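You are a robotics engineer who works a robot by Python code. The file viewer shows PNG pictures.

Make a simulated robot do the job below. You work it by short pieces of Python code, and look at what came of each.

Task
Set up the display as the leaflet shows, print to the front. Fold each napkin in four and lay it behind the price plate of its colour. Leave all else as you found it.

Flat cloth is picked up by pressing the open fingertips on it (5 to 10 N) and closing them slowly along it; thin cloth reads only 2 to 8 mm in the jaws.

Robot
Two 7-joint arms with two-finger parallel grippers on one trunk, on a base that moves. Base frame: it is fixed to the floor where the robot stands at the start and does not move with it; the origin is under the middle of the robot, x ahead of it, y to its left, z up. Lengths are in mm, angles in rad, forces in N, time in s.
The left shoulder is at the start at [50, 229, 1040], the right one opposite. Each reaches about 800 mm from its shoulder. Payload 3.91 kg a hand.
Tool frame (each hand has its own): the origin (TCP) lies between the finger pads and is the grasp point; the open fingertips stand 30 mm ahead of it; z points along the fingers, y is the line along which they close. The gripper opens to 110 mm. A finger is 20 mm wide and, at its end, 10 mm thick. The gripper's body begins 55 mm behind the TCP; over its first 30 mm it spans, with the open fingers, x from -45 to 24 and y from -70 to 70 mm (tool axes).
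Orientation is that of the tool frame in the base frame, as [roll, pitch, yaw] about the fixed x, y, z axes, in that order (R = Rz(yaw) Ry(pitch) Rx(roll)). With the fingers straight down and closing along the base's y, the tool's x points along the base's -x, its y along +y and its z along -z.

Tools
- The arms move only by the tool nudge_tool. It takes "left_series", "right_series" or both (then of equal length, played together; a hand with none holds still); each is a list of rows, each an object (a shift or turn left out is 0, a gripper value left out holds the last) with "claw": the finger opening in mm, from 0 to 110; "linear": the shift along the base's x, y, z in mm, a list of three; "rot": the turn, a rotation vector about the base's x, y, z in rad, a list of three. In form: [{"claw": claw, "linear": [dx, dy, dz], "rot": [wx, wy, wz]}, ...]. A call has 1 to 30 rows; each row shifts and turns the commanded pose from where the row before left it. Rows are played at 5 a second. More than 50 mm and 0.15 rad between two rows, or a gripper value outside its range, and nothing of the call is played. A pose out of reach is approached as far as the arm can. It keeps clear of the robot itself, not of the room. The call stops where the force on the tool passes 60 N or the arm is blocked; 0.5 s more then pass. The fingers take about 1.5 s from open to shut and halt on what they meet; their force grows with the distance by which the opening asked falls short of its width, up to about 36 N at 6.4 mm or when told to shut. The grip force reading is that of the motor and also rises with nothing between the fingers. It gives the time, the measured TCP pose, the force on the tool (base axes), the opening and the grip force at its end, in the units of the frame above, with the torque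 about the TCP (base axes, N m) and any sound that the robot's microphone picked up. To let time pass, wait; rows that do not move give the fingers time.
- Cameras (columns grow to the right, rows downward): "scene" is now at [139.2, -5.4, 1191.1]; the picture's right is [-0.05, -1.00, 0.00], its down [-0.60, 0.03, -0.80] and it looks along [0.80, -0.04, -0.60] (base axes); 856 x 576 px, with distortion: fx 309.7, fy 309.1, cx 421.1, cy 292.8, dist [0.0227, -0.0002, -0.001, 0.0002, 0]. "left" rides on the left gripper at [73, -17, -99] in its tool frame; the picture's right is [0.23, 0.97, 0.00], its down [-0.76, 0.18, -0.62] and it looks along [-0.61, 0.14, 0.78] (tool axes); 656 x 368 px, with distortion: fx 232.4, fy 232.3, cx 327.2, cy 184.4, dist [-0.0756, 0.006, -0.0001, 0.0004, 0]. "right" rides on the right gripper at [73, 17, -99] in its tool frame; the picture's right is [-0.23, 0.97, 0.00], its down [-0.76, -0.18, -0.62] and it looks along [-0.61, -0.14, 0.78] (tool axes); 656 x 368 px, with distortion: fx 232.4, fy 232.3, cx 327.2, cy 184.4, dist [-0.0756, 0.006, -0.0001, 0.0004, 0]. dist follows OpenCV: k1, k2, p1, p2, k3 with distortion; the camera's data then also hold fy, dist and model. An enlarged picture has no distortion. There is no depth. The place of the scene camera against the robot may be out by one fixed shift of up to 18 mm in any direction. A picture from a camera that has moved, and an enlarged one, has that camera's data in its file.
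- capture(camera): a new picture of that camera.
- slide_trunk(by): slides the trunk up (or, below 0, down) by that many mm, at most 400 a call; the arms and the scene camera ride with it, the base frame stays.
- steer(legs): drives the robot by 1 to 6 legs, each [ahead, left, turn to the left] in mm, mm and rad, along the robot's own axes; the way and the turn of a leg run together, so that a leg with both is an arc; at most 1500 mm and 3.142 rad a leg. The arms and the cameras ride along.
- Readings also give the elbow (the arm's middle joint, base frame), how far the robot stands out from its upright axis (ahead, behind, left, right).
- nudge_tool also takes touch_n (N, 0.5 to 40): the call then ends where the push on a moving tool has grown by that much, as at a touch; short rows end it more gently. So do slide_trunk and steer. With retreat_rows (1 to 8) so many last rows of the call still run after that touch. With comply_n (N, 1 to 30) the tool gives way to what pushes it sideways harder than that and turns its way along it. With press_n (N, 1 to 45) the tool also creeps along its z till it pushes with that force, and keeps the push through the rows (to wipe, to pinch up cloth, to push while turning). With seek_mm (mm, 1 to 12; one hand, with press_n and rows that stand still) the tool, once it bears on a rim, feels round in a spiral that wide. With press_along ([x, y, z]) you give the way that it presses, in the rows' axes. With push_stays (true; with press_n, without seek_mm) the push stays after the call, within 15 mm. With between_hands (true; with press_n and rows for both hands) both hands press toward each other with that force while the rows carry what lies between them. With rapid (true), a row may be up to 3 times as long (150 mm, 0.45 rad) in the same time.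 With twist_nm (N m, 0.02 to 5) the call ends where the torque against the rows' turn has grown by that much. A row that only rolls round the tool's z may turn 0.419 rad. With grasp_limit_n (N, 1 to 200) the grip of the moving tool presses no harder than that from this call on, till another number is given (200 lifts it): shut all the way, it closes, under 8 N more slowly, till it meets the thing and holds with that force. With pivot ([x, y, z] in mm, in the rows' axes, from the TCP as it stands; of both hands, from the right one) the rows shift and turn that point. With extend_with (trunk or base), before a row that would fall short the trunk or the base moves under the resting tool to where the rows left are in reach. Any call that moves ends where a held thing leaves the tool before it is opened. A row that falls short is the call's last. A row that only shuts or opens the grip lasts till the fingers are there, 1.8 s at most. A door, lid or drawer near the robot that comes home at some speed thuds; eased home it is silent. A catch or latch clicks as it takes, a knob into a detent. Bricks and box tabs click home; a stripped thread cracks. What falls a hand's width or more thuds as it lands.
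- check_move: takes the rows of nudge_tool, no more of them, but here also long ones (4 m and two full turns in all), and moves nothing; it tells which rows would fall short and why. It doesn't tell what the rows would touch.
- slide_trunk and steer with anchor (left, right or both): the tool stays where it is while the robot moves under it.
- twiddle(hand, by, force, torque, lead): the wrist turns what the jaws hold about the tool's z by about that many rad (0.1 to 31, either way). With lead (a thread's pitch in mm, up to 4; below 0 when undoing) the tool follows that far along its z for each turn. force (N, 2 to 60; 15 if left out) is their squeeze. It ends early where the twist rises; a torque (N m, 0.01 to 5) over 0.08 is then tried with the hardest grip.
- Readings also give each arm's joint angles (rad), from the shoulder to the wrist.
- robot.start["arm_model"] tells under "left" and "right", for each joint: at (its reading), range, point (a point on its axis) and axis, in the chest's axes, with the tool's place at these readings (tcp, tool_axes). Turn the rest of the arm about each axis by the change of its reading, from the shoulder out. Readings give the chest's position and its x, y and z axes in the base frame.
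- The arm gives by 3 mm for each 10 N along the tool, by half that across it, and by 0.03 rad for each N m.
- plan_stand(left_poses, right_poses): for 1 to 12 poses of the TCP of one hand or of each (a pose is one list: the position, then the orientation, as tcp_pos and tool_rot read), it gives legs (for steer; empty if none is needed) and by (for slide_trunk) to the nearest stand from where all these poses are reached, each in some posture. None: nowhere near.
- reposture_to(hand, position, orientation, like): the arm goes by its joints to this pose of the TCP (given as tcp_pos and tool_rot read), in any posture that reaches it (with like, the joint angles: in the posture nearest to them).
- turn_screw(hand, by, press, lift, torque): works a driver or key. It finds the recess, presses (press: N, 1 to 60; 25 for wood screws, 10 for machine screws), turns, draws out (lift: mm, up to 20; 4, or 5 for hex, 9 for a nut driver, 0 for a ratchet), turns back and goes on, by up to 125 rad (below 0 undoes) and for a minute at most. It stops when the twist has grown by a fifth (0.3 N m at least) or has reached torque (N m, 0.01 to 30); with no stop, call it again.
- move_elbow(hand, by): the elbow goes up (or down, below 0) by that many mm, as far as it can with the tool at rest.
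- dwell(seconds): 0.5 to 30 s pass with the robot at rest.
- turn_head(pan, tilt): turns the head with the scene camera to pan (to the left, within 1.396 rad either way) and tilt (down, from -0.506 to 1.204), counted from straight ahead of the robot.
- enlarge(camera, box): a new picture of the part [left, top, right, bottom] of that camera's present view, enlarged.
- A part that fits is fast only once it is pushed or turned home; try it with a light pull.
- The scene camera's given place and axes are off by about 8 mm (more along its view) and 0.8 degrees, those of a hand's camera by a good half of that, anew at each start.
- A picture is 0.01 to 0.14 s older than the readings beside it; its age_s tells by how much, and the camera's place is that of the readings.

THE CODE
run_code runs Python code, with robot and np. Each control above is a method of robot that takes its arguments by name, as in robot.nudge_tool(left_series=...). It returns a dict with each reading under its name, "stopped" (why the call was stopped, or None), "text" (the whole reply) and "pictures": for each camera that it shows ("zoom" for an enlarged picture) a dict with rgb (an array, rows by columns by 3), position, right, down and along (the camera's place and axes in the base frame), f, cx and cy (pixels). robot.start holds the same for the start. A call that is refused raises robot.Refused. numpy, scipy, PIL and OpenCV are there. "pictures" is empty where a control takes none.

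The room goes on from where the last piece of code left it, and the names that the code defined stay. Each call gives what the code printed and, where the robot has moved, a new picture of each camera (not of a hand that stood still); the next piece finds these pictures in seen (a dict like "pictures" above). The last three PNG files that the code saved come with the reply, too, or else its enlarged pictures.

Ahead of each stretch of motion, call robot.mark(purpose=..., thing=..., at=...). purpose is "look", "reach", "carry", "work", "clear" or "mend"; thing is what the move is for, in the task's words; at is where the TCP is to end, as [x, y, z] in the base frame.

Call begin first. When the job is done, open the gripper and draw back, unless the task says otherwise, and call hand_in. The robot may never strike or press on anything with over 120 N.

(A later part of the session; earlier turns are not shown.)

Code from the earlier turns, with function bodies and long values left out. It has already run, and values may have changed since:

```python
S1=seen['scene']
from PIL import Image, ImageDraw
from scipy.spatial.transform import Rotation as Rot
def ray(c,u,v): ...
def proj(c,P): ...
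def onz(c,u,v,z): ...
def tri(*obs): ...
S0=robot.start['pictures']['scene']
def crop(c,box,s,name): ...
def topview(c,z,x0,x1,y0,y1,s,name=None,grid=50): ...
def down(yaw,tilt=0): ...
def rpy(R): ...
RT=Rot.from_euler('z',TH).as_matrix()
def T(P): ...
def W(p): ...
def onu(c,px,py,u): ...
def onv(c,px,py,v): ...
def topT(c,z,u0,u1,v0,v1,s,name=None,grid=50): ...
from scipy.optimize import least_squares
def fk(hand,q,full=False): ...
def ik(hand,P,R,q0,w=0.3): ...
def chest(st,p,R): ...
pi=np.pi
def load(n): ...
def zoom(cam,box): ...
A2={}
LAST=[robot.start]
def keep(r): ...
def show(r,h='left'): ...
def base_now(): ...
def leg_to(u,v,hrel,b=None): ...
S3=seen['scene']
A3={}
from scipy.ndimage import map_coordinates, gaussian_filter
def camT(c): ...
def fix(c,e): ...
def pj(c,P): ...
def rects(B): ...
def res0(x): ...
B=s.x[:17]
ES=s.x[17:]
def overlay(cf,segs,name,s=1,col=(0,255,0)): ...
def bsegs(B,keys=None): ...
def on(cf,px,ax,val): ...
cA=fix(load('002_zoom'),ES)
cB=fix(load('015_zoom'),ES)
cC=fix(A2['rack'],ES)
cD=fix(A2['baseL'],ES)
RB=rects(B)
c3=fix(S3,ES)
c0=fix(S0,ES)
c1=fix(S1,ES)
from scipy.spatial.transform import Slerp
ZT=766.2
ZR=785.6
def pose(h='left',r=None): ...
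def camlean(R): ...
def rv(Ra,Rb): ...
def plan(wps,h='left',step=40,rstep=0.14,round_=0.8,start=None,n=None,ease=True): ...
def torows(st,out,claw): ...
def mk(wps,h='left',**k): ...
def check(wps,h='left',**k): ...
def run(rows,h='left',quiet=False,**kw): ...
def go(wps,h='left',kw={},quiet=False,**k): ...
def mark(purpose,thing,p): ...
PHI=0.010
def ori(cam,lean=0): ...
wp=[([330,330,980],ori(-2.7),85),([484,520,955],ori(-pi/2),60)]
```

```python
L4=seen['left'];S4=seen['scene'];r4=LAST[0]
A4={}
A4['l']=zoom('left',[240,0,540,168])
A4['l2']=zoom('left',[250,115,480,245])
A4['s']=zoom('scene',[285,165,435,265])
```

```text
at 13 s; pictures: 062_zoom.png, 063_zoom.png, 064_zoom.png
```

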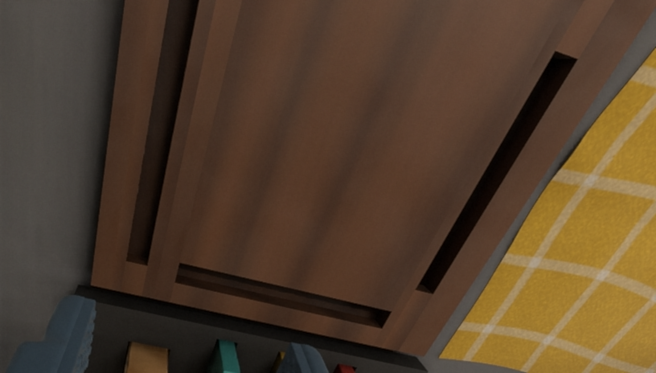

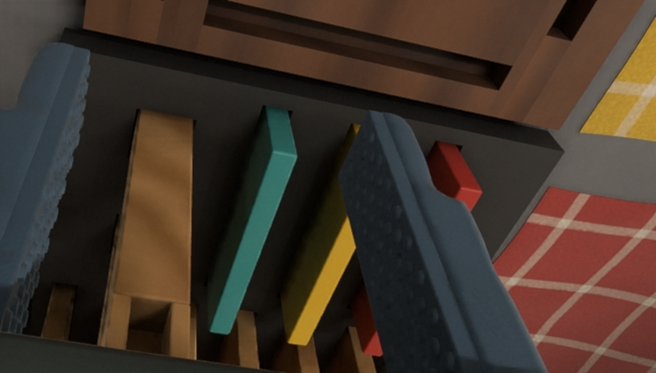

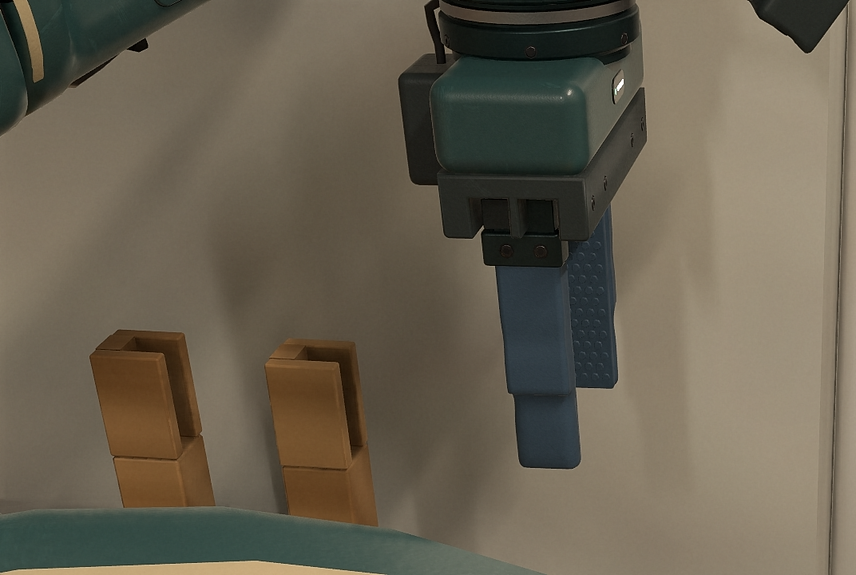

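```python
def gray(c,sig=0.8):
    g=c['rgb'].astype(float).mean(2);return gaussian_filter(g,sig)
def edgepts(cf,segs,rng=8,n=8,thr=1.5,g=None,trim=0.12):
    "segs: (a,b,pol): pol=+1 if brighter on the side of inner point (third item is a point on the dark side or None)"
    g=gray(cf) if g is None else g;H,Wd=g.shape;obs=[]
    for si,(a,b,dark) in enumerate(segs):
        L=np.linalg.norm(b-a);m=max(3,min(n,int(L/5)))
        for t in np.linspace(trim,1-trim,m):
            P=a+(b-a)*t
            if (P-cf['position'])@cf['along']<30: continue
            p,q=pj(cf,[P,P+(b-a)/L]);d=(q-p)/np.linalg.norm(q-p);nn=np.array([-d[1],d[0]])
            if not(4<p[0]<Wd-5 and 4<p[1]<H-5): continue
            if dark is not None and (pj(cf,P+(dark-(a+b)/2)*0.05)[0]-p)@nn>0: nn=-nn
            ss=np.arange(-rng,rng+.01,.25)
            prof=np.mean([map_coordinates(g,(p[None]+ss[:,None]*nn+k*d)[:,::-1].T,order=1,mode='nearest') for k in (-1.5,0,1.5)],0)
            gr=np.gradient(gaussian_filter(prof,2),.25)
            if dark is None: gr=np.abs(gr)
            i=np.argmax(gr)
            if gr[i]<thr or i<2 or i>len(ss)-3: continue
            den=gr[i-1]-2*gr[i]+gr[i+1];off=0.5*(gr[i-1]-gr[i+1])/den if den<0 else 0
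            obs.append((si,t,p+(ss[i]+off*.25)*nn,nn))
    return obs
def slotsegs(B,keys):
    out=[]
    for k in keys:
        r=rects(B)[k];c=np.mean(list(r.values()),0)
        for a,b in [('FL','FR'),('FR','BR'),('BR','BL'),('BL','FL')]: out.append((r[a],r[b],c))
    return out
def fitcam(cs,segs,e0=np.zeros(6),sig=(4,.01),rngs=(9,4,2.5),verbose=True):
    cs=cs if isinstance(cs,list) else [cs];e=np.array(e0,float)
    for rng in rngs:
        OB=[edgepts(fix(c,e),segs,rng) for c in cs]
        def f(x):
            out=[]
            for c,ob in zip(cs,OB):
                if not ob: continue
                P=np.array([segs[s][0]+(segs[s][1]-segs[s][0])*t for s,t,_,_ in ob])
                out+=list(((pj(fix(c,x),P)-np.array([o[2] for o in ob]))*np.array([o[3] for o in ob])).sum(1)/0.5)
            return np.r_[out,(x[:3]-e0[:3])/sig[0],(x[3:]-e0[3:])/sig[1]]
        s=least_squares(f,e,loss='cauchy',x_scale=[1,1,1,.005,.005,.005]);e=s.x
    if verbose: print('fit n',len(s.fun)-6,'med res px',np.median(np.abs(s.fun[:-6]))*.5,'e',e[:3],e[3:]*1000)
    return e
E4=fitcam(A4['l'],slotsegs(B,['backL','side0','priceL']))
E3=fitcam(A3['l'],slotsegs(B,['backL','side1','side2','priceM','priceR','holeL','holeR','side3']),rngs=(5,3,2))
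overlay(fix(A4['l'],E4),bsegs(B),'a.png',2)
cl=fix(A4['l2'],E4);cs=fix(A4['s'],ES)
print('postA bottom',on(cl,(140,109),2,ZR),on(cl,(193,120),2,ZR))
print('postA top FR',tri((cs,337,364),(cA,632,99),(cB,657,74),(cl,190,304)))
print('postA top FL',tri((cs,265,362),(cA,589,96),(cB,612,70)))
print('postB top FL',tri((cs,90,353),(cA,488,93),(cB,504,53)),'FR',tri((cs,163,355),(cA,531,95),(cB,545,57)))
print('teal',on(cl,(266,106),2,ZR),on(cl,(289,110),2,ZR),on(cl,(273,151),2,822),on(cl,(297,155),2,822),on(cl,(209,331),2,822),on(cl,(230,334),2,822))
p,R=pose();print('tcp',p)
print('finger tip (front finger, outer edge)',on(cs,(519,467),0,p[0]-30.5-10),on(cs,(579,468),0,p[0]-30.5-10),'back finger inner right',on(cs,(618,388),0,p[0]+30.5))
# nominal fingers over the hand picture
def fsegs(p,R,w):
    out=[]
    for sg in (-1,1):
        c=[p+R@np.array([x,sg*w/2,z]) for x,z in [(10,-40),(10,30),(-10,30),(-10,-40)]]
        out+=[(c[i],c[i+1]) for i in range(3)]+[(c[1],c[1]+R[:,1]*sg*10)]
    return out
overlay(fix(A4['l2'],np.zeros(6)),fsegs(p,R,61.1),'b.png',2)
```

```text
fit n 41 med res px 0.13658100481507812 e [-4.75  2.23 -4.63] [ 8.82 20.57  1.91]
fit n 163 med res px 0.15436342431700018 e [-6.28  5.01 -3.93] [ -1.45   7.21 -10.07]
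postA bottom [498.51 590.6  785.6 ] [473.02 590.61 785.6 ]
postA top FR (array([478.25, 578.85, 937.5 ]), [5.3, 3.6, 8.1, 17.0])
postA top FL (array([478.84, 609.79, 940.83]), [0.6, 0.4, 0.8])
postB top FL (array([477.16, 674.83, 940.96]), [0.4, 0.3, 0.6]) FR (array([489.97, 653.36, 937.17]), [1.2, 1.1, 2.0])
teal [441.41 575.18 785.6 ] [430.22 574.69 785.6 ] [441.03 576.15 822.  ] [430.4  575.72 822.  ] [440.03 694.81 822.  ] [428.42 694.66 822.  ]
tcp [483.04 509.32 944.8 ]
finger tip (front finger, outer edge) [442.54 508.72 922.69] [442.54 487.61 923.72] back finger inner right [513.54 487.51 922.74]
at 13 s; pictures: a.png, b.png
```

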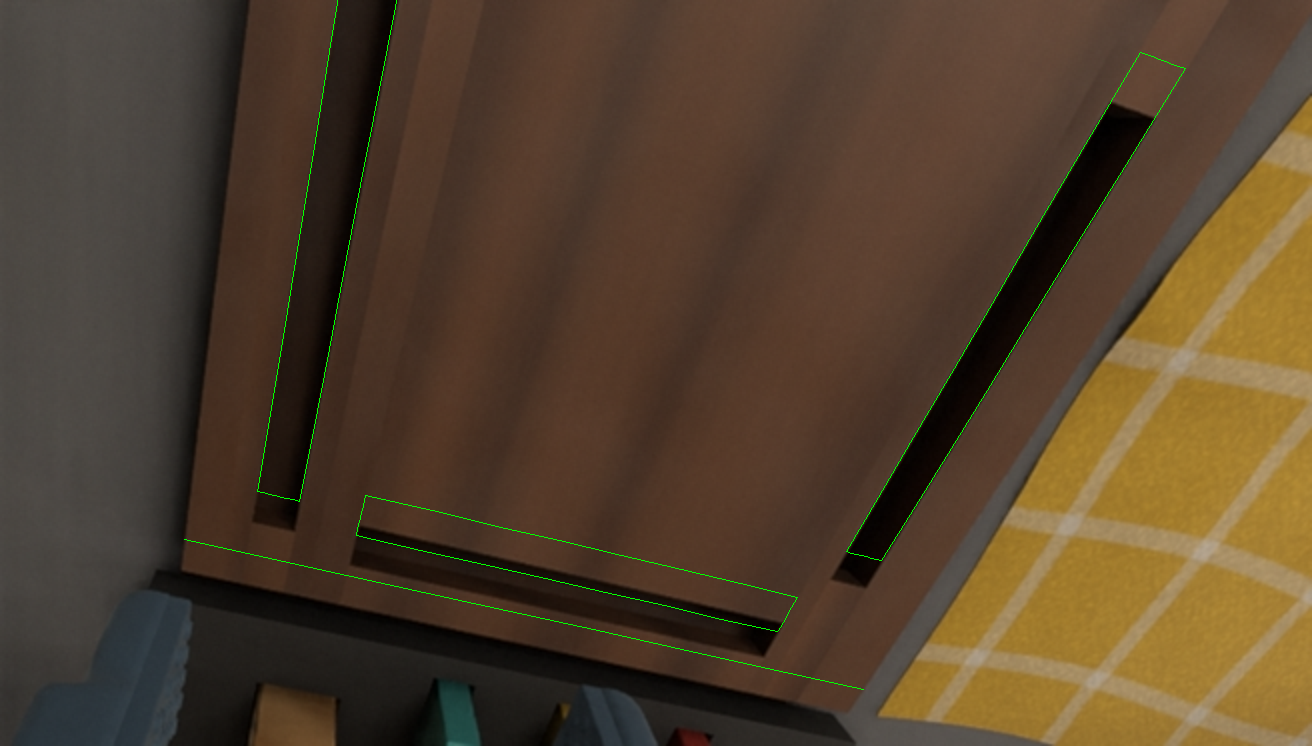

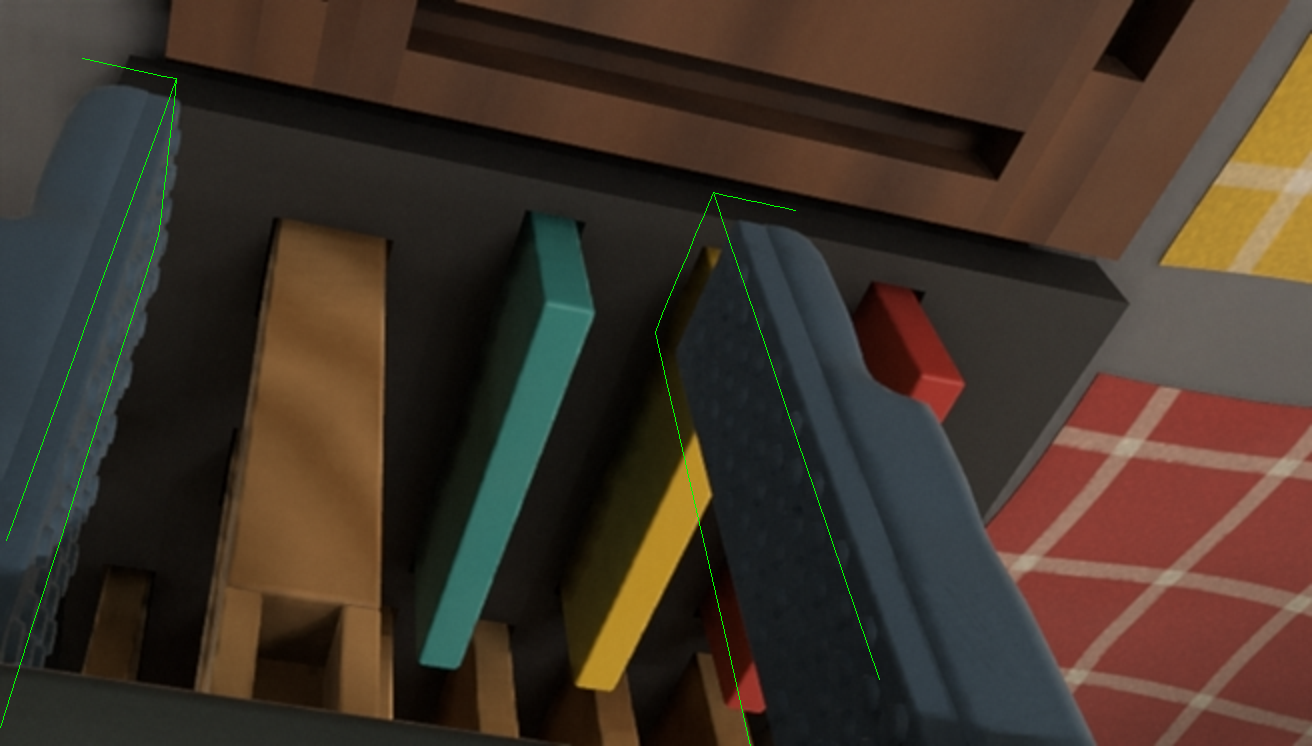

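```python
def clickfit(c,d,e0=np.zeros(6),Bm=None):
    R_=rects(B if Bm is None else Bm)
    def f(x):
        cf=fix(c,x);return np.r_[np.concatenate([pj(cf,R_[k][n])[0]-px for k,dd in d.items() for n,px in dd.items()]),(x[:3]-e0[:3])/20,(x[3:]-e0[3:])/0.02]
    s=least_squares(f,e0,x_scale=[1,1,1,.005,.005,.005]);print('click rms',np.std(s.fun),s.x[:3],s.x[3:]*1000);return s.x
e=clickfit(A4['l'],dict(backL=dict(BL=(127,261),FL=(147,264)),side0=dict(BR=(179,264),BL=(176,283),FR=(391,312),FL=(383,328)),priceL=dict(BL=(416,289),FL=(433,293),BR=(556,51),FR=(578,59)),outer=dict(BL=(91,285),FL=(425,356))))
E4=fitcam(A4['l'],slotsegs(B,['backL','side0','priceL']),e,rngs=(3,2))
overlay(fix(A4['l'],E4),bsegs(B),'a.png',2)
for c,e in [(A4['l'],E4),(A3['l'],E3)]: print('cam shift in T',fix(c,e)['position']-camT(c)[0],'rot',camT(c)[1]@e[3:]*1000)
cl=fix(A4['l2'],E4)
print('postA bottom',on(cl,(140,109),2,ZR),on(cl,(193,120),2,ZR))
print('postA top FR',tri((cs,337,364),(cl,190,304)),'seam',tri((cs,345,469),(cl,190,304)))
print('teal',on(cl,(266,106),2,ZR),on(cl,(289,110),2,ZR),on(cl,(273,151),2,822),on(cl,(297,155),2,822),on(cl,(209,331),2,822),on(cl,(230,334),2,822))
print('front finger tip corner (camera side)',tri((cs,579,468),(cl,400,115)),'back',tri((cs,618,388),(cl,88,47)))
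```

```text
click rms 0.6281894300913711 [ -2.11  -5.49 -10.87] [ 6.96 16.78  2.46]
fit n 61 med res px 0.18060204281036019 e [-3.6  -4.83 -9.49] [ 9.51 23.75  3.31]
cam shift in T [ 5.77 -8.57  4.41] rot [-14.06  17.86  12.21]
cam shift in T [-3.88 -5.19  6.17] rot [-1.65 -0.43 12.36]
postA bottom [498.45 581.16 785.6 ] [473.03 581.19 785.6 ]
postA top FR (array([477.9 , 572.72, 930.76]), [14.4, 14.4]) seam (array([472.98, 582.69, 902.02]), [0.4, 0.4])
teal [441.49 565.84 785.6 ] [430.31 565.36 785.6 ] [441.25 566.82 822.  ] [430.64 566.4  822.  ] [440.19 684.97 822.  ] [428.61 684.85 822.  ]
front finger tip corner (camera side) (array([445.03, 488.43, 922.6 ]), [0.3, 0.3]) back (array([515.78, 488.5 , 922.01]), [0.6, 0.6])
at 13 s; pictures: a.png
```

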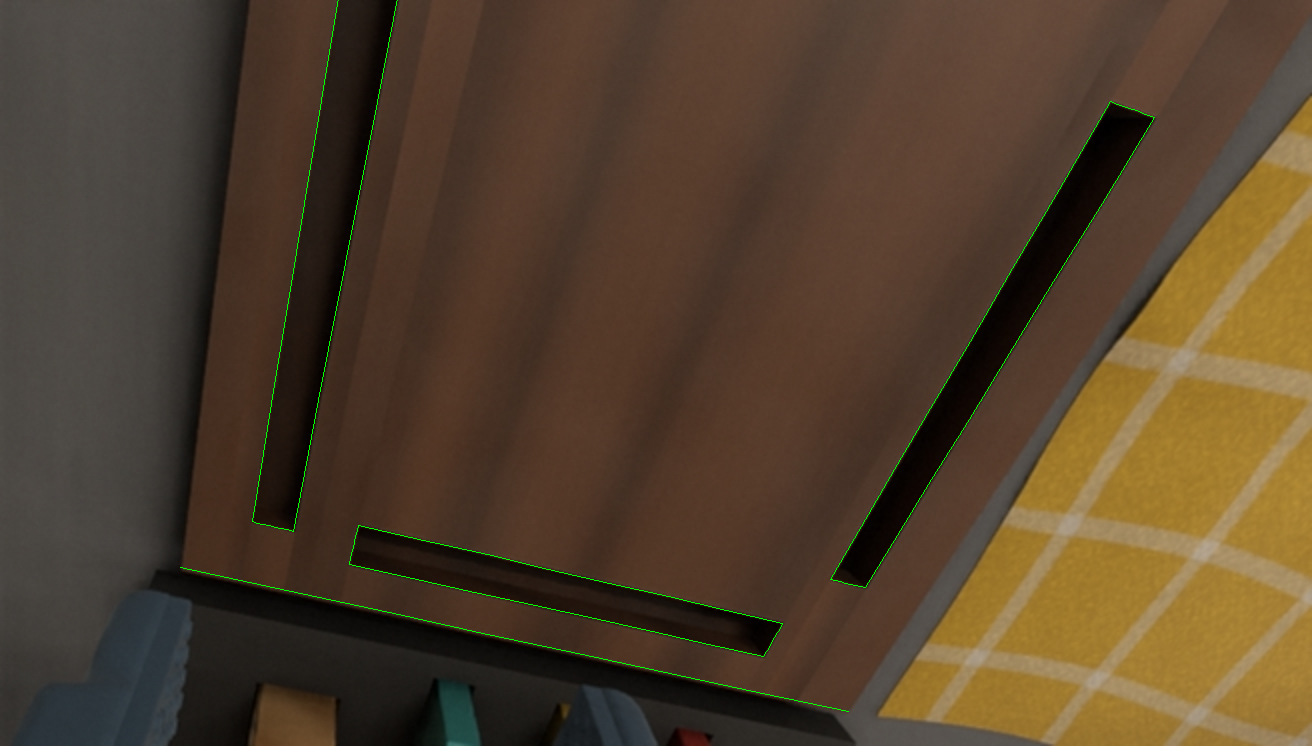

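```python
OFF=np.array([-0.6,10.8,-7.2])
CAL=[(r4,A4['l'],E4)]
tgt=np.array([485.7,596,913])+OFF
mark('reach','first post',tgt)
r=go([(tgt+[0,-35,6],ori(-pi/2),50),(tgt,None,44)],step=30)
```

```text
t 15.1 stopped None | T [484.9 606.4 905.3] rot [3.138, -0.002, -1.697] F [-0.  -0.4  0. ] M [ 0.05 -0.01  0.  ] w 45.1 g 0.1
   q [1.321, 2.053, -1.328, 1.243, -1.466, 1.63, -1.265] elbow [ 193.  674. 1076.] chest [-227.4  373.2 1040.8]
   > left joints allow a turn about the tool's z of: [1.745, -4.189]
at 15 s; pictures: scene, left
```

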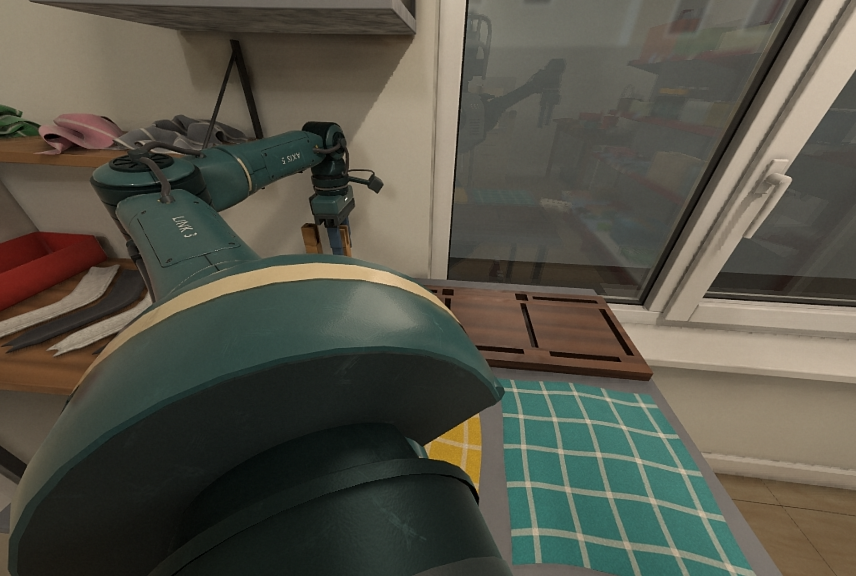

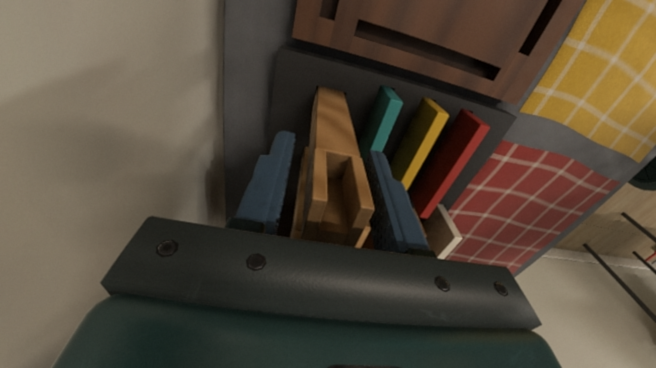

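```python
r5=LAST[0];A5={}
A5['l']=zoom('left',[270,0,590,180]);A5['l2']=zoom('left',[235,75,505,245]);A5['s']=zoom('scene',[270,170,400,260])
E5=fitcam(A5['l'],slotsegs(B,['backL','side0','priceL']),E4,rngs=(6,3,2))
CAL.append((r5,A5['l'],E5))
print('cam shift in T',fix(A5['l'],E5)['position']-camT(A5['l'])[0],'rot',camT(A5['l'])[1]@E5[3:]*1000)
overlay(fix(A5['l'],E5),bsegs(B),'a.png',2)
Image.fromarray(A5['l2']['rgb']).resize((1312,746),Image.BICUBIC).save('b.png');Image.fromarray(A5['s']['rgb']).save('c.png')
```

```text
fit n 36 med res px 0.18075918472281383 e [-4.65 -6.57 -9.43] [ 8.32 24.24  1.21]
cam shift in T [ 7.13 -9.59  3.3 ] rot [-12.74  17.22  14.13]
at 15 s; pictures: a.png, b.png, c.png
```

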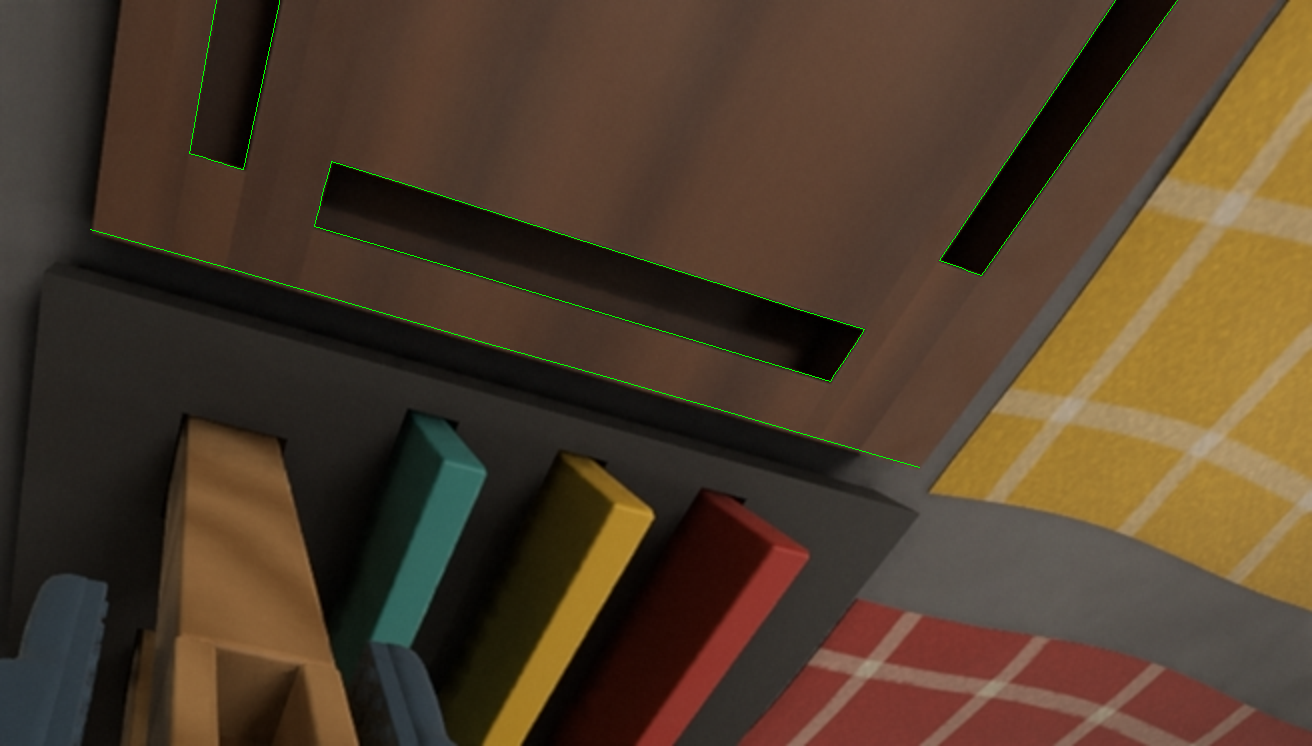

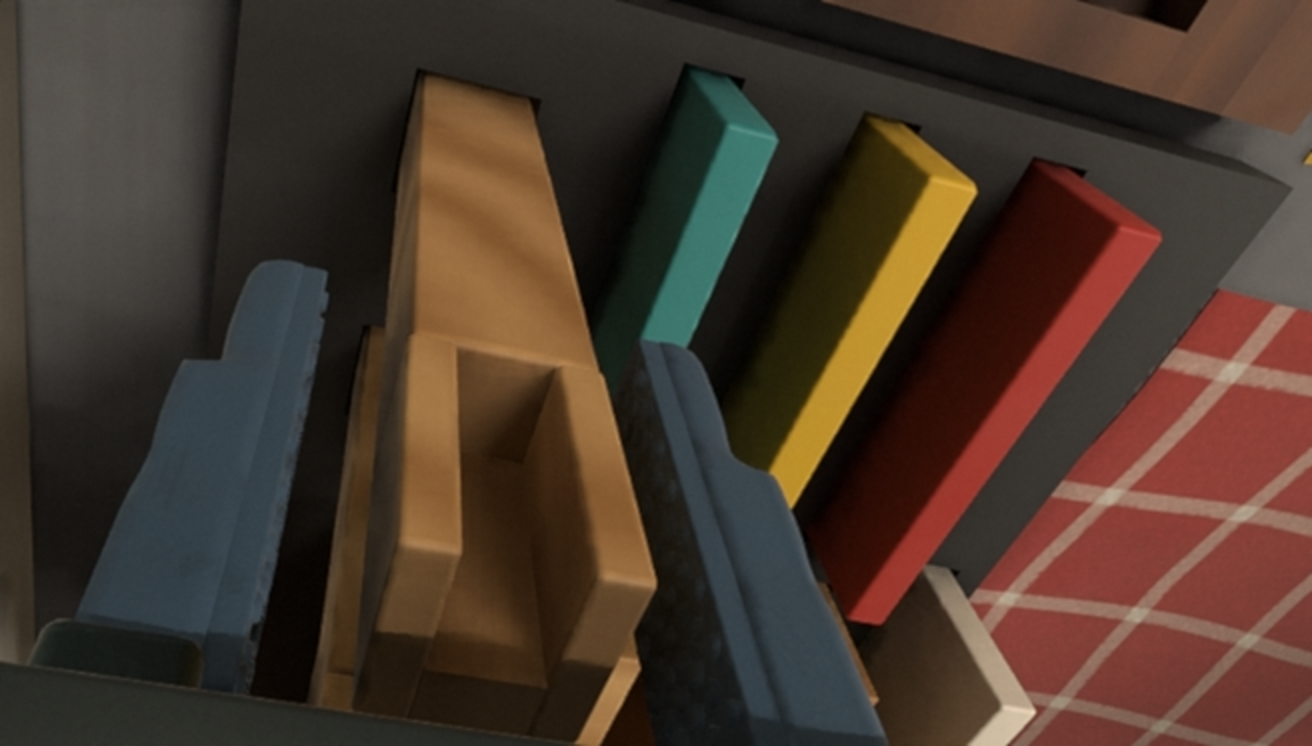

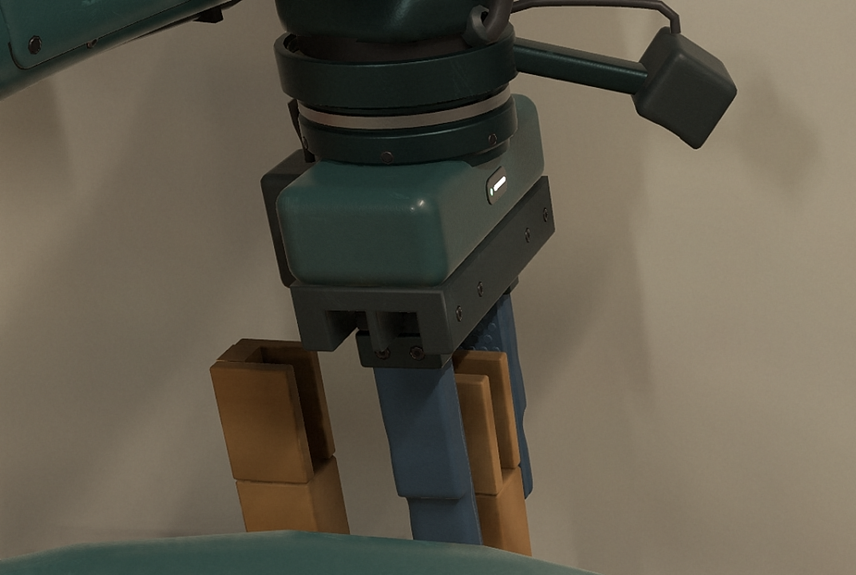

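```python
def ctr(k): return np.mean(list(rects(B)[k].values()),0)
def grip(w,h='left',**kw):
    r=keep(robot.nudge_tool(**{h+'_series':[dict(claw=w)]},**kw));show(r,h);return r
r=grip(0)
p,R=pose();P_pick=p.copy()
h=ctr('holeL');print(h)
tgt=np.array([h[0],h[1],0])+OFF*[1,1,0]+[0,0,p[2]+24]
mark('carry','first post',tgt-[0,0,24])
r=go([(p+[0,0,28],None)],step=15)
if not r['stopped']:
    r=go([(p+[3,-40,36],None),(tgt+[0,30,10],None),(tgt,ori(-pi/2))],step=35)
```

```text
t 15.8 stopped None | T [485.5 606.  905.3] rot [3.14, -0.002, -1.697] F [ 0.2  0.  -0.1] M [-0.05  0.03  0.  ] w 25.6 g 36.0
   q [1.321, 2.051, -1.326, 1.241, -1.466, 1.63, -1.265] elbow [ 193.  674. 1076.] chest [-227.3  373.2 1040.8]
   > left joints allow a turn about the tool's z of: [1.745, -4.189]
[506.29 361.53 785.57]
t 16.8 stopped None | T [485.3 606.4 933.8] rot [3.14, -0.002, -1.695] F [ 0.2  0.1 -0.7] M [-0.01  0.03 -0.01] w 25.4 g 35.8
   q [1.281, 2.047, -1.22, 1.218, -1.477, 1.703, -1.271] elbow [ 196.  672. 1083.] chest [-227.3  373.2 1040.8]
   > left joints allow a turn about the tool's z of: [1.745, -4.189]
t 19.1 stopped None | T [506.  372.1 929.6] rot [-3.14, 0.002, -1.696] F [-0.1  0.2 -0.9] M [-0.02 -0.01  0.01] w 25.4 g 36.0
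   q [1.208, 1.56, -0.932, 1.255, -1.663, 1.829, -0.792] elbow [ 283.  560. 1044.] chest [-227.6  373.1 1040.1]
   > left joints allow a turn about the tool's z of: [2.094, -3.665]
at 19 s; pictures: scene, left
```

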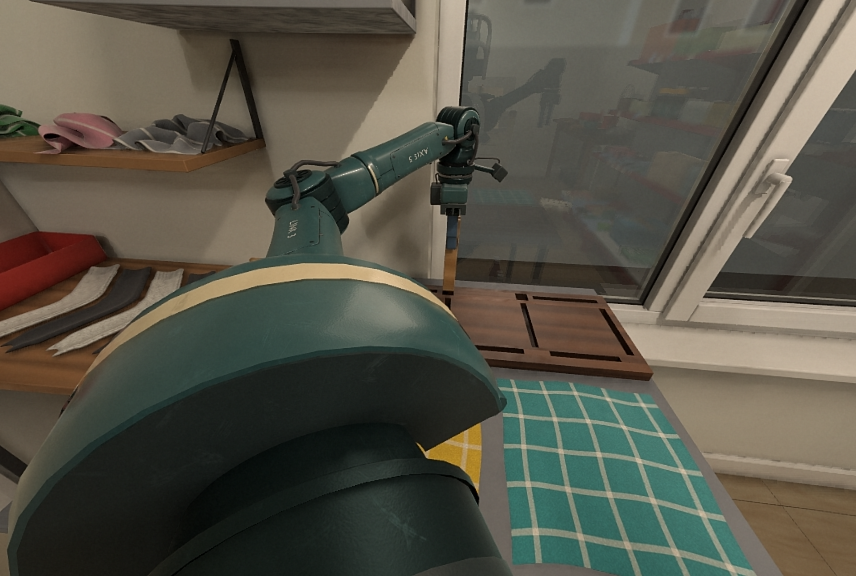

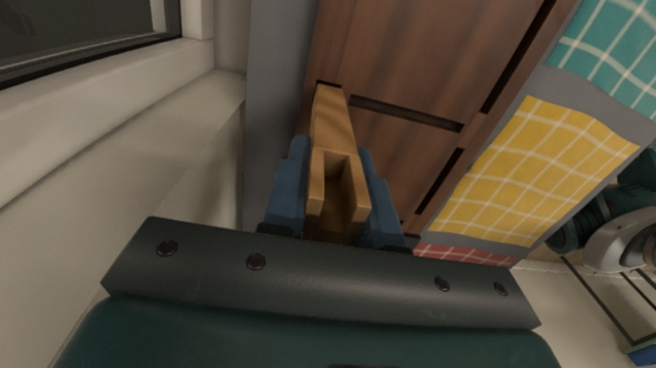

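```python
r6=LAST[0];A6={}
A6['l']=zoom('left',[280,0,580,170]);A6['l2']=zoom('left',[280,60,390,122]);A6['s']=zoom('scene',[390,230,530,325])
E6=fitcam(A6['l'],slotsegs(B,['side1','priceM','priceL']),E5,rngs=(9,4,2))
CAL.append((r6,A6['l'],E6))
print('cam shift in T',fix(A6['l'],E6)['position']-camT(A6['l'])[0],'rot',camT(A6['l'])[1]@E6[3:]*1000)
overlay(fix(A6['l'],E6),bsegs(B),'a.png',2)
overlay(fix(A6['l2'],E6),bsegs(B),'b.png',2);overlay(fix(A6['s'],ES),bsegs(B),'c.png')
```

```text
fit n 48 med res px 0.1425981659095195 e [-3.33 -4.83 -9.23] [ 6.5  27.03  7.07]
cam shift in T [ 5.47 -8.47  4.23] rot [-12.39  23.29  11.27]
at 19 s; pictures: a.png, b.png, c.png
```

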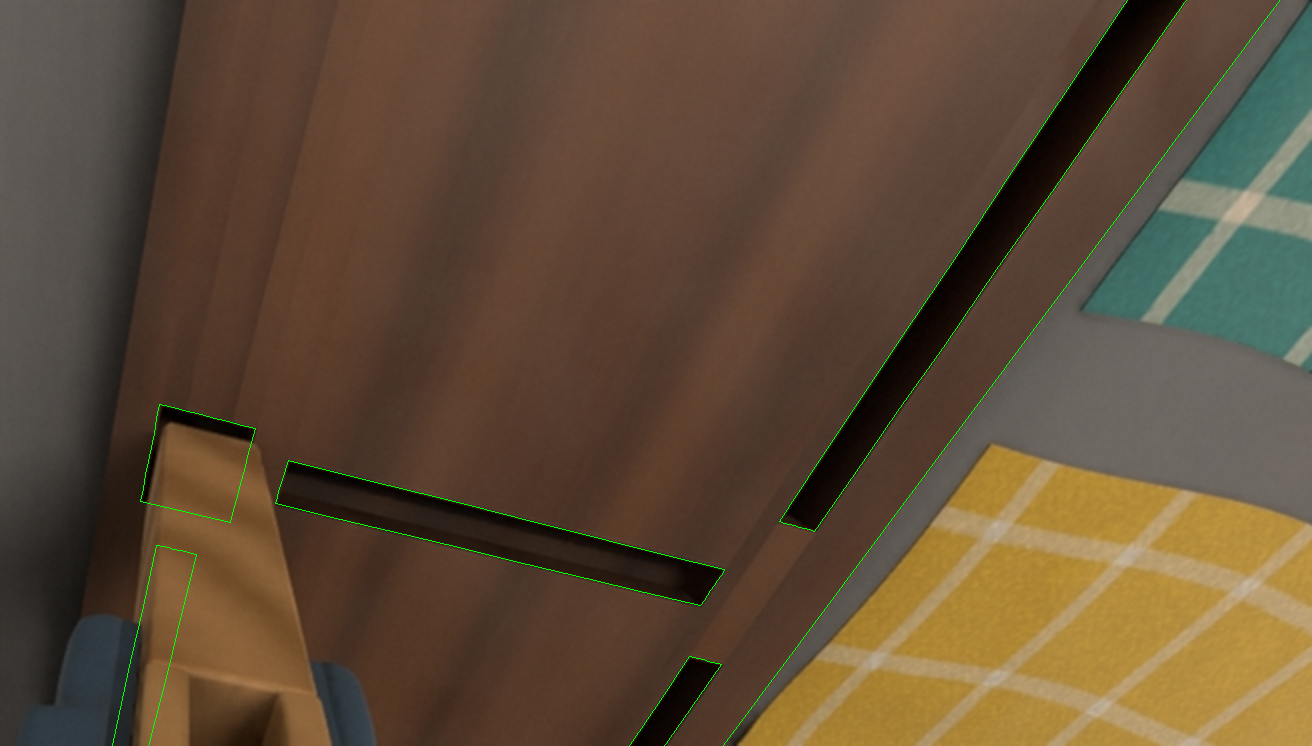

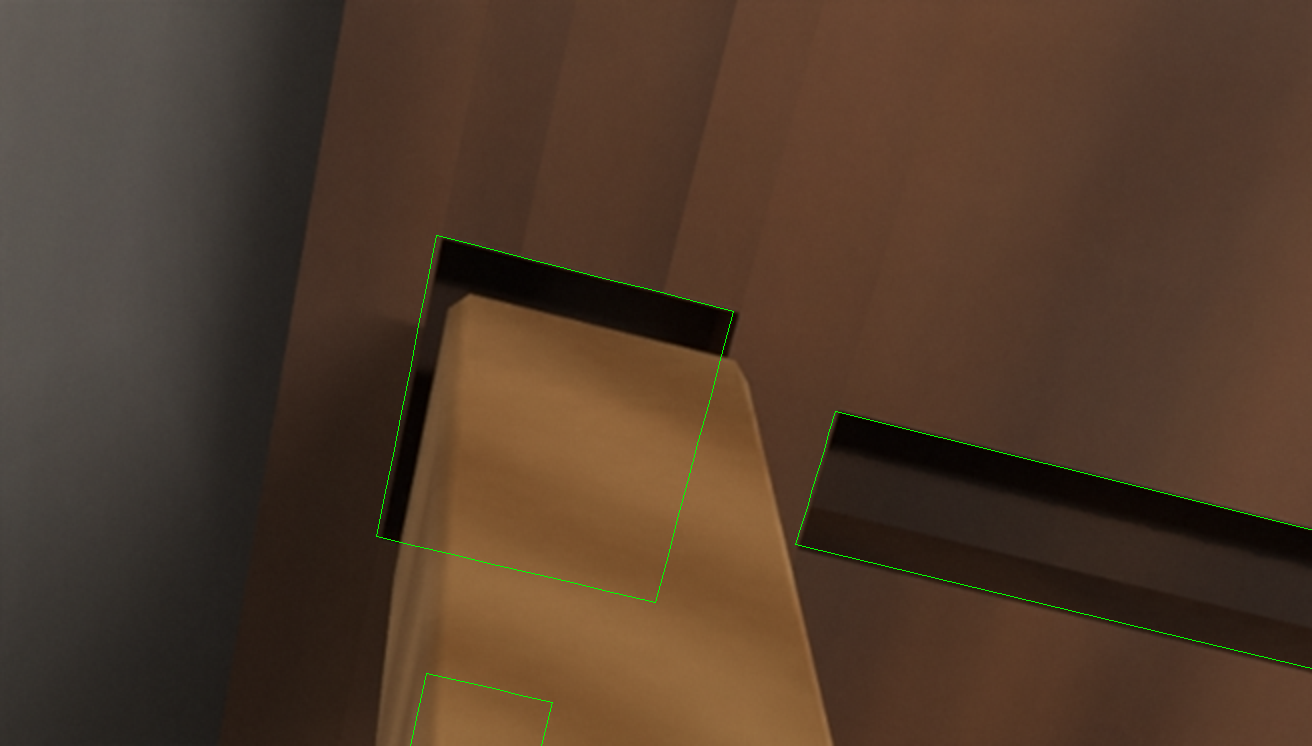

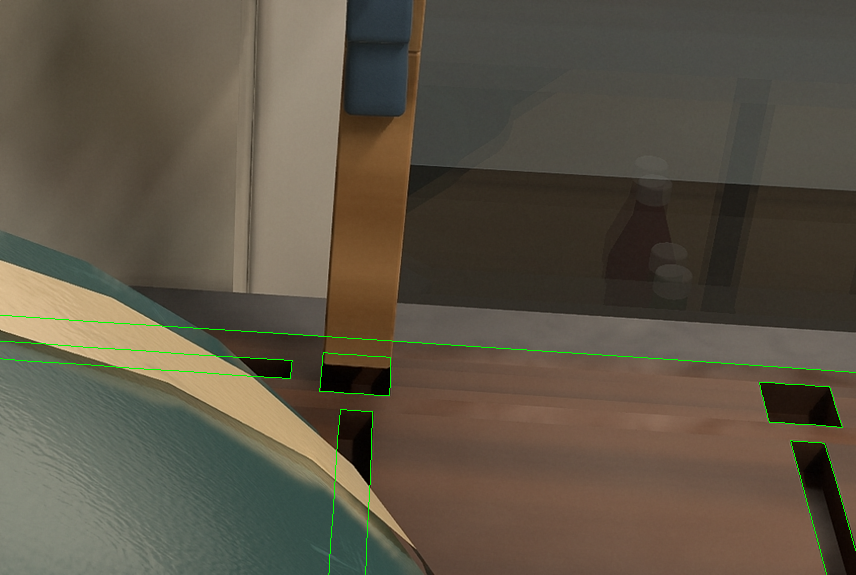

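```python
cl=fix(A6['l2'],E6);cs=fix(A6['s'],ES)
P,e=tri((cl,743/2,364/2),(cs,390,368));print(P,e,rects(B)['holeL'])
print(on(cl,(455/2,292/2),2,P[2]),on(cs,(324,364),2,P[2]),on(cs,(390,368),2,P[2]))
```

```text
[492.86 348.85 798.53] [0.0, 0.0] {'FL': array([492.76, 374.81, 785.57]), 'FR': array([493.02, 348.  , 785.57]), 'BR': array([519.82, 348.26, 785.57]), 'BL': array([519.57, 375.07, 785.57])}
[517.84 349.16 798.53] [492.28 373.8  798.53] [492.84 348.81 798.53]
at 19 s; pictures: none, as the robot has not moved
```

```python
def rel(d,h='left',n=1,**kw):
    return run([dict(linear=[float(x) for x in RT@np.array(d,float)/n])]*n,h,**kw)
def rows_(ds): return [dict(linear=[float(x) for x in RT@np.array(d,float)]) for d in ds]
r=run(rows_([[1.0,0.1,-5],[0,0,-5],[0,0,-5],[0,0,-4],[0,0,-4],[0,0,-3],[0,0,-3],[0,0,-3],[0,0,-2]]),touch_n=7)
print(pose()[0][2]-P_pick[2])
```

```text
t 21.3 stopped stopped in row 9 (left hand): the force on the tool changed by as much as was asked; the commanded pose now lies on the row's line, as far along as the tool got | T [507.4 372.3 904.1] rot [3.142, 0.002, -1.698] F [-0.9  0.3  0.9] M [0.03 0.06 0.  ] w 25.4 g 36.0
   q [1.15, 1.578, -0.972, 1.264, -1.625, 1.742, -0.792] elbow [ 281.  563. 1044.] chest [-227.7  373.2 1040.1]
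   > left joints allow a turn about the tool's z of: [2.094, -3.665]
   > stopped in row 9 (left hand): the force on the tool changed by as much as was asked; the commanded pose now lies on the row's line, as far along as the tool got
-1.1999999999999318
at 21 s; pictures: scene, left
```

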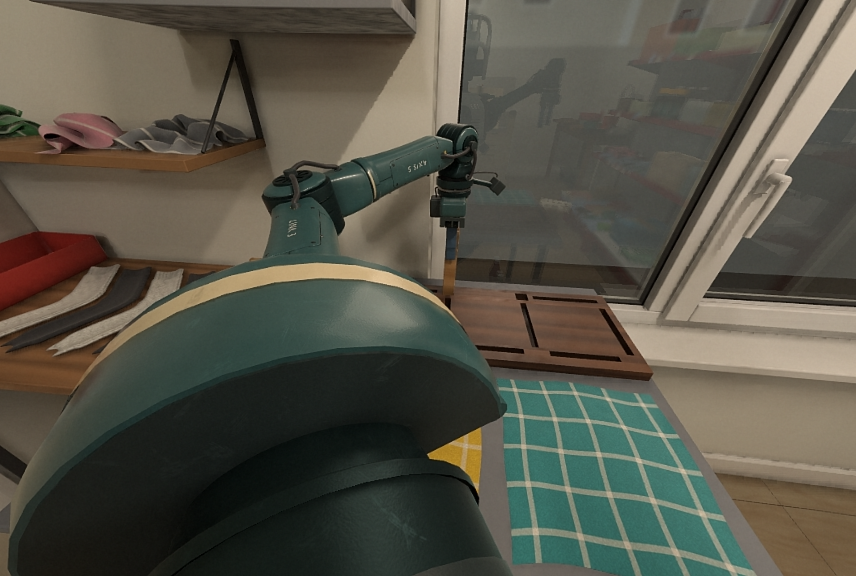

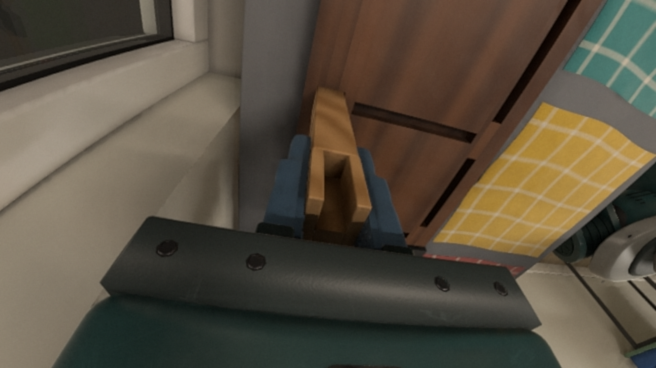

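```python
RB=rects(B)
print(on(cD,(553,229),0,RB['side1']['BL'][0]),RB['side1']['BL'])
print(on(fix(A2['baseR'],ES),(234,225),0,RB['side2']['BL'][0]),RB['side2']['BL'])
print(on(cl,(830/2,448/2),1,RB['side1']['BR'][1]),on(cl,(806/2,506/2),1,RB['side1']['BL'][1]))
z=zoom('left',[280,60,390,122]);z=zoom('scene',[390,230,530,325])
```

```text
[481.48 366.89 771.62] [481.48 366.41 785.57]
[483.1  196.02 771.73] [483.1  199.17 785.57]
[483.37 354.   797.63] [479.25 366.41 773.34]
at 21 s; pictures: 079_zoom.png, 080_zoom.png
```

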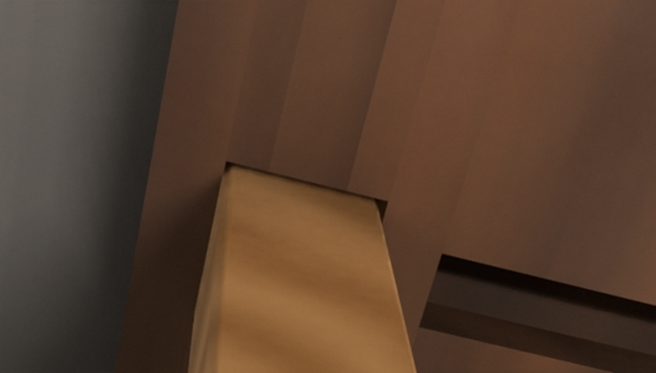

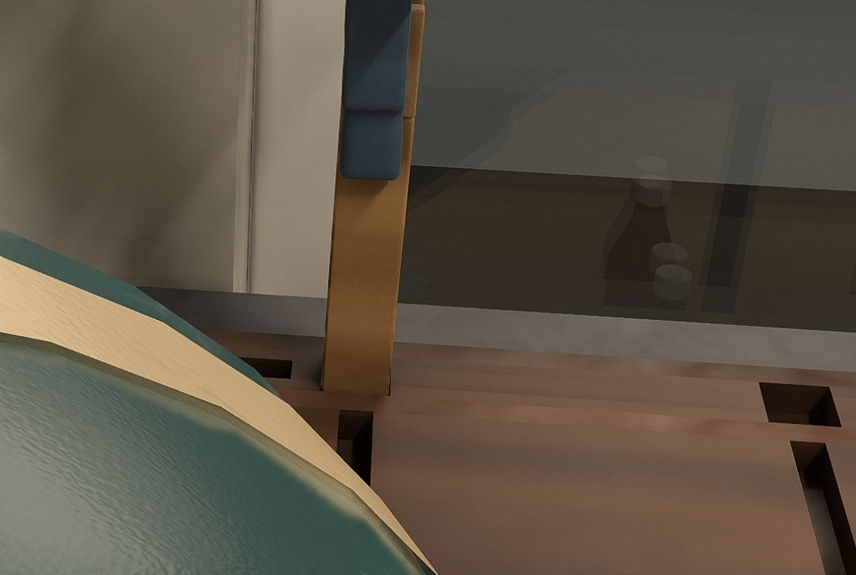

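```python
mark('work','first post',pose()[0])
r=run([dict(linear=[0,0,0])]*4,press_n=18)
```

```text
t 22.2 stopped None | T [506.4 372.3 904. ] rot [-3.134, 0.0, -1.696] F [-2.1  2.7 17.9] M [0.12 0.08 0.01] w 25.4 g 36.0
   q [1.143, 1.581, -0.974, 1.267, -1.62, 1.73, -0.789] elbow [ 281.  564. 1045.] chest [-229.3  373.3 1040.2]
   > left joints allow a turn about the tool's z of: [2.094, -3.665]
at 22 s; pictures: scene
```

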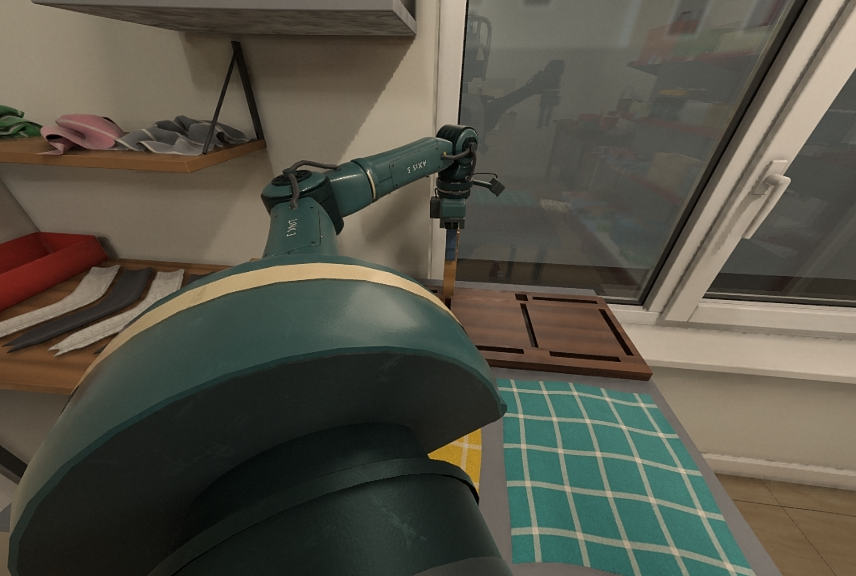

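```python
p,R=pose()
mark('clear','first post',p+[0,50,3])
r=grip(46)
tgt=np.array([485.0,671.4,905.3])
mark('reach','second post',tgt)
r=go([(p+[0,50,3],ori(-pi/2),50),(tgt+[0,-60,3],None,52),(tgt,None,46)])
```

```text
t 24.5 stopped None | T [507.2 373.5 903.3] rot [-3.14, 0.0, -1.698] F [-0.2 -0.   0.4] M [ 0.01 -0.02  0.01] w 45.6 g 0.0
   q [1.141, 1.585, -0.972, 1.271, -1.618, 1.733, -0.791] elbow [ 281.  565. 1045.] chest [-227.5  373.2 1040. ]
   > left joints allow a turn about the tool's z of: [2.094, -3.665]
t 26.7 stopped None | T [484.3 670.9 897.4] rot [-3.14, -0.004, -1.698] F [ 0.1 -0.2  0.2] M [0.04 0.02 0.  ] w 46.0 g 0.1
   q [1.185, 2.105, -1.386, 1.091, -1.328, 1.525, -1.473] elbow [ 183.  678. 1095.] chest [-227.8  373.2 1039.1]
   > left joints allow a turn about the tool's z of: [1.396, -5.411]
at 27 s; pictures: scene, left
```

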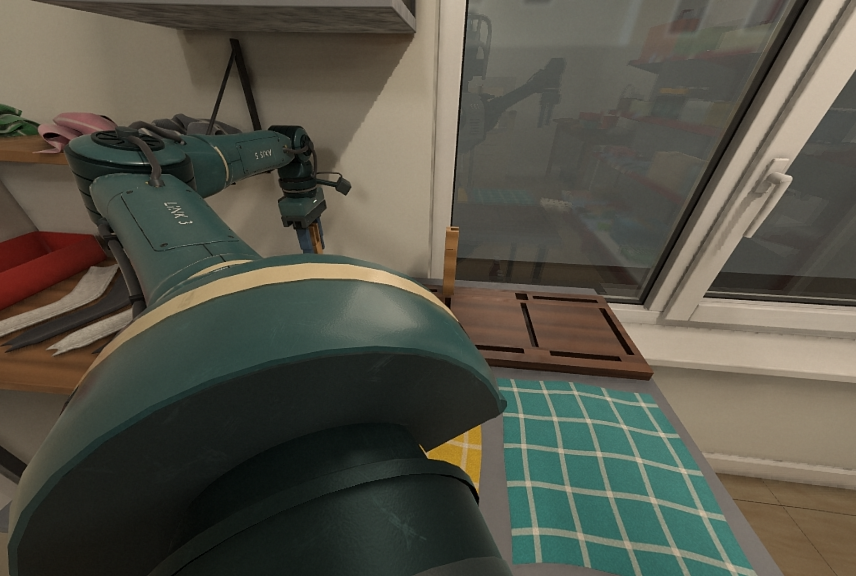

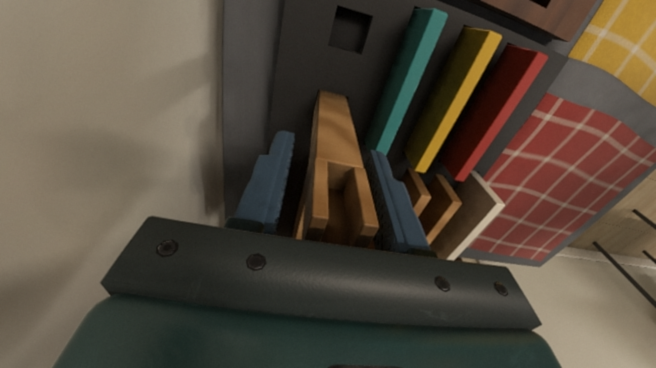

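```python
r7=LAST[0];A7={}
A7['l']=zoom('left',[290,0,600,175]);A7['l2']=zoom('left',[280,130,540,276]);A7['s']=zoom('scene',[245,180,375,268])
Image.fromarray(A7['l']['rgb']).resize((1312,746),Image.BICUBIC).save('a.png');Image.fromarray(A7['l2']['rgb']).resize((1312,746),Image.BICUBIC).save('b.png');Image.fromarray(A7['s']['rgb']).save('c.png')
c5=fix(A5['l2'],E5)
def o2(c,x,y,z): return on(c,(x/2-.25,y/2-.25),2,z).round(1)
print('rack holeA',o2(c5,418,69,ZR),o2(c5,541,99,ZR))
print('teal slot',o2(c5,685,64,ZR),o2(c5,745,79,ZR),'top',o2(c5,727,123,822),o2(c5,778,139,822))
print('yel slot',o2(c5,865,112,ZR),o2(c5,921,126,ZR),'top',o2(c5,932,176,822),o2(c5,977,190,822))
print('red slot',o2(c5,1034,157,ZR),o2(c5,1086,171,ZR),'top',o2(c5,1119,225,822),o2(c5,1162,237,822),o2(c5,847,620,822),o2(c5,882,625,822))
print('sign slot',o2(c5,961,571,ZR),'top',o2(c5,1003,706,841),o2(c5,1035,712,841))
```

```text
rack holeA [499.9 581.1 785.6] [471.7 580.5 785.6]
teal slot [443.  565.6 785.6] [428.8 565.3 785.6] top [442.  566.8 822. ] [431.  567.2 822. ]
yel slot [399.  565.1 785.6] [384.7 564.8 785.6] top [397.8 566.3 822. ] [387.3 566.7 822. ]
red slot [354.7 564.7 785.6] [340.5 564.5 785.6] top [354.2 566.  822. ] [343.6 566.1 822. ] [352.  685.3 822. ] [341.2 684.8 822. ]
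sign slot [296.  687.8 785.6] top [309.  689.6 841. ] [298.6 689.9 841. ]
at 27 s; pictures: a.png, b.png, c.png
```

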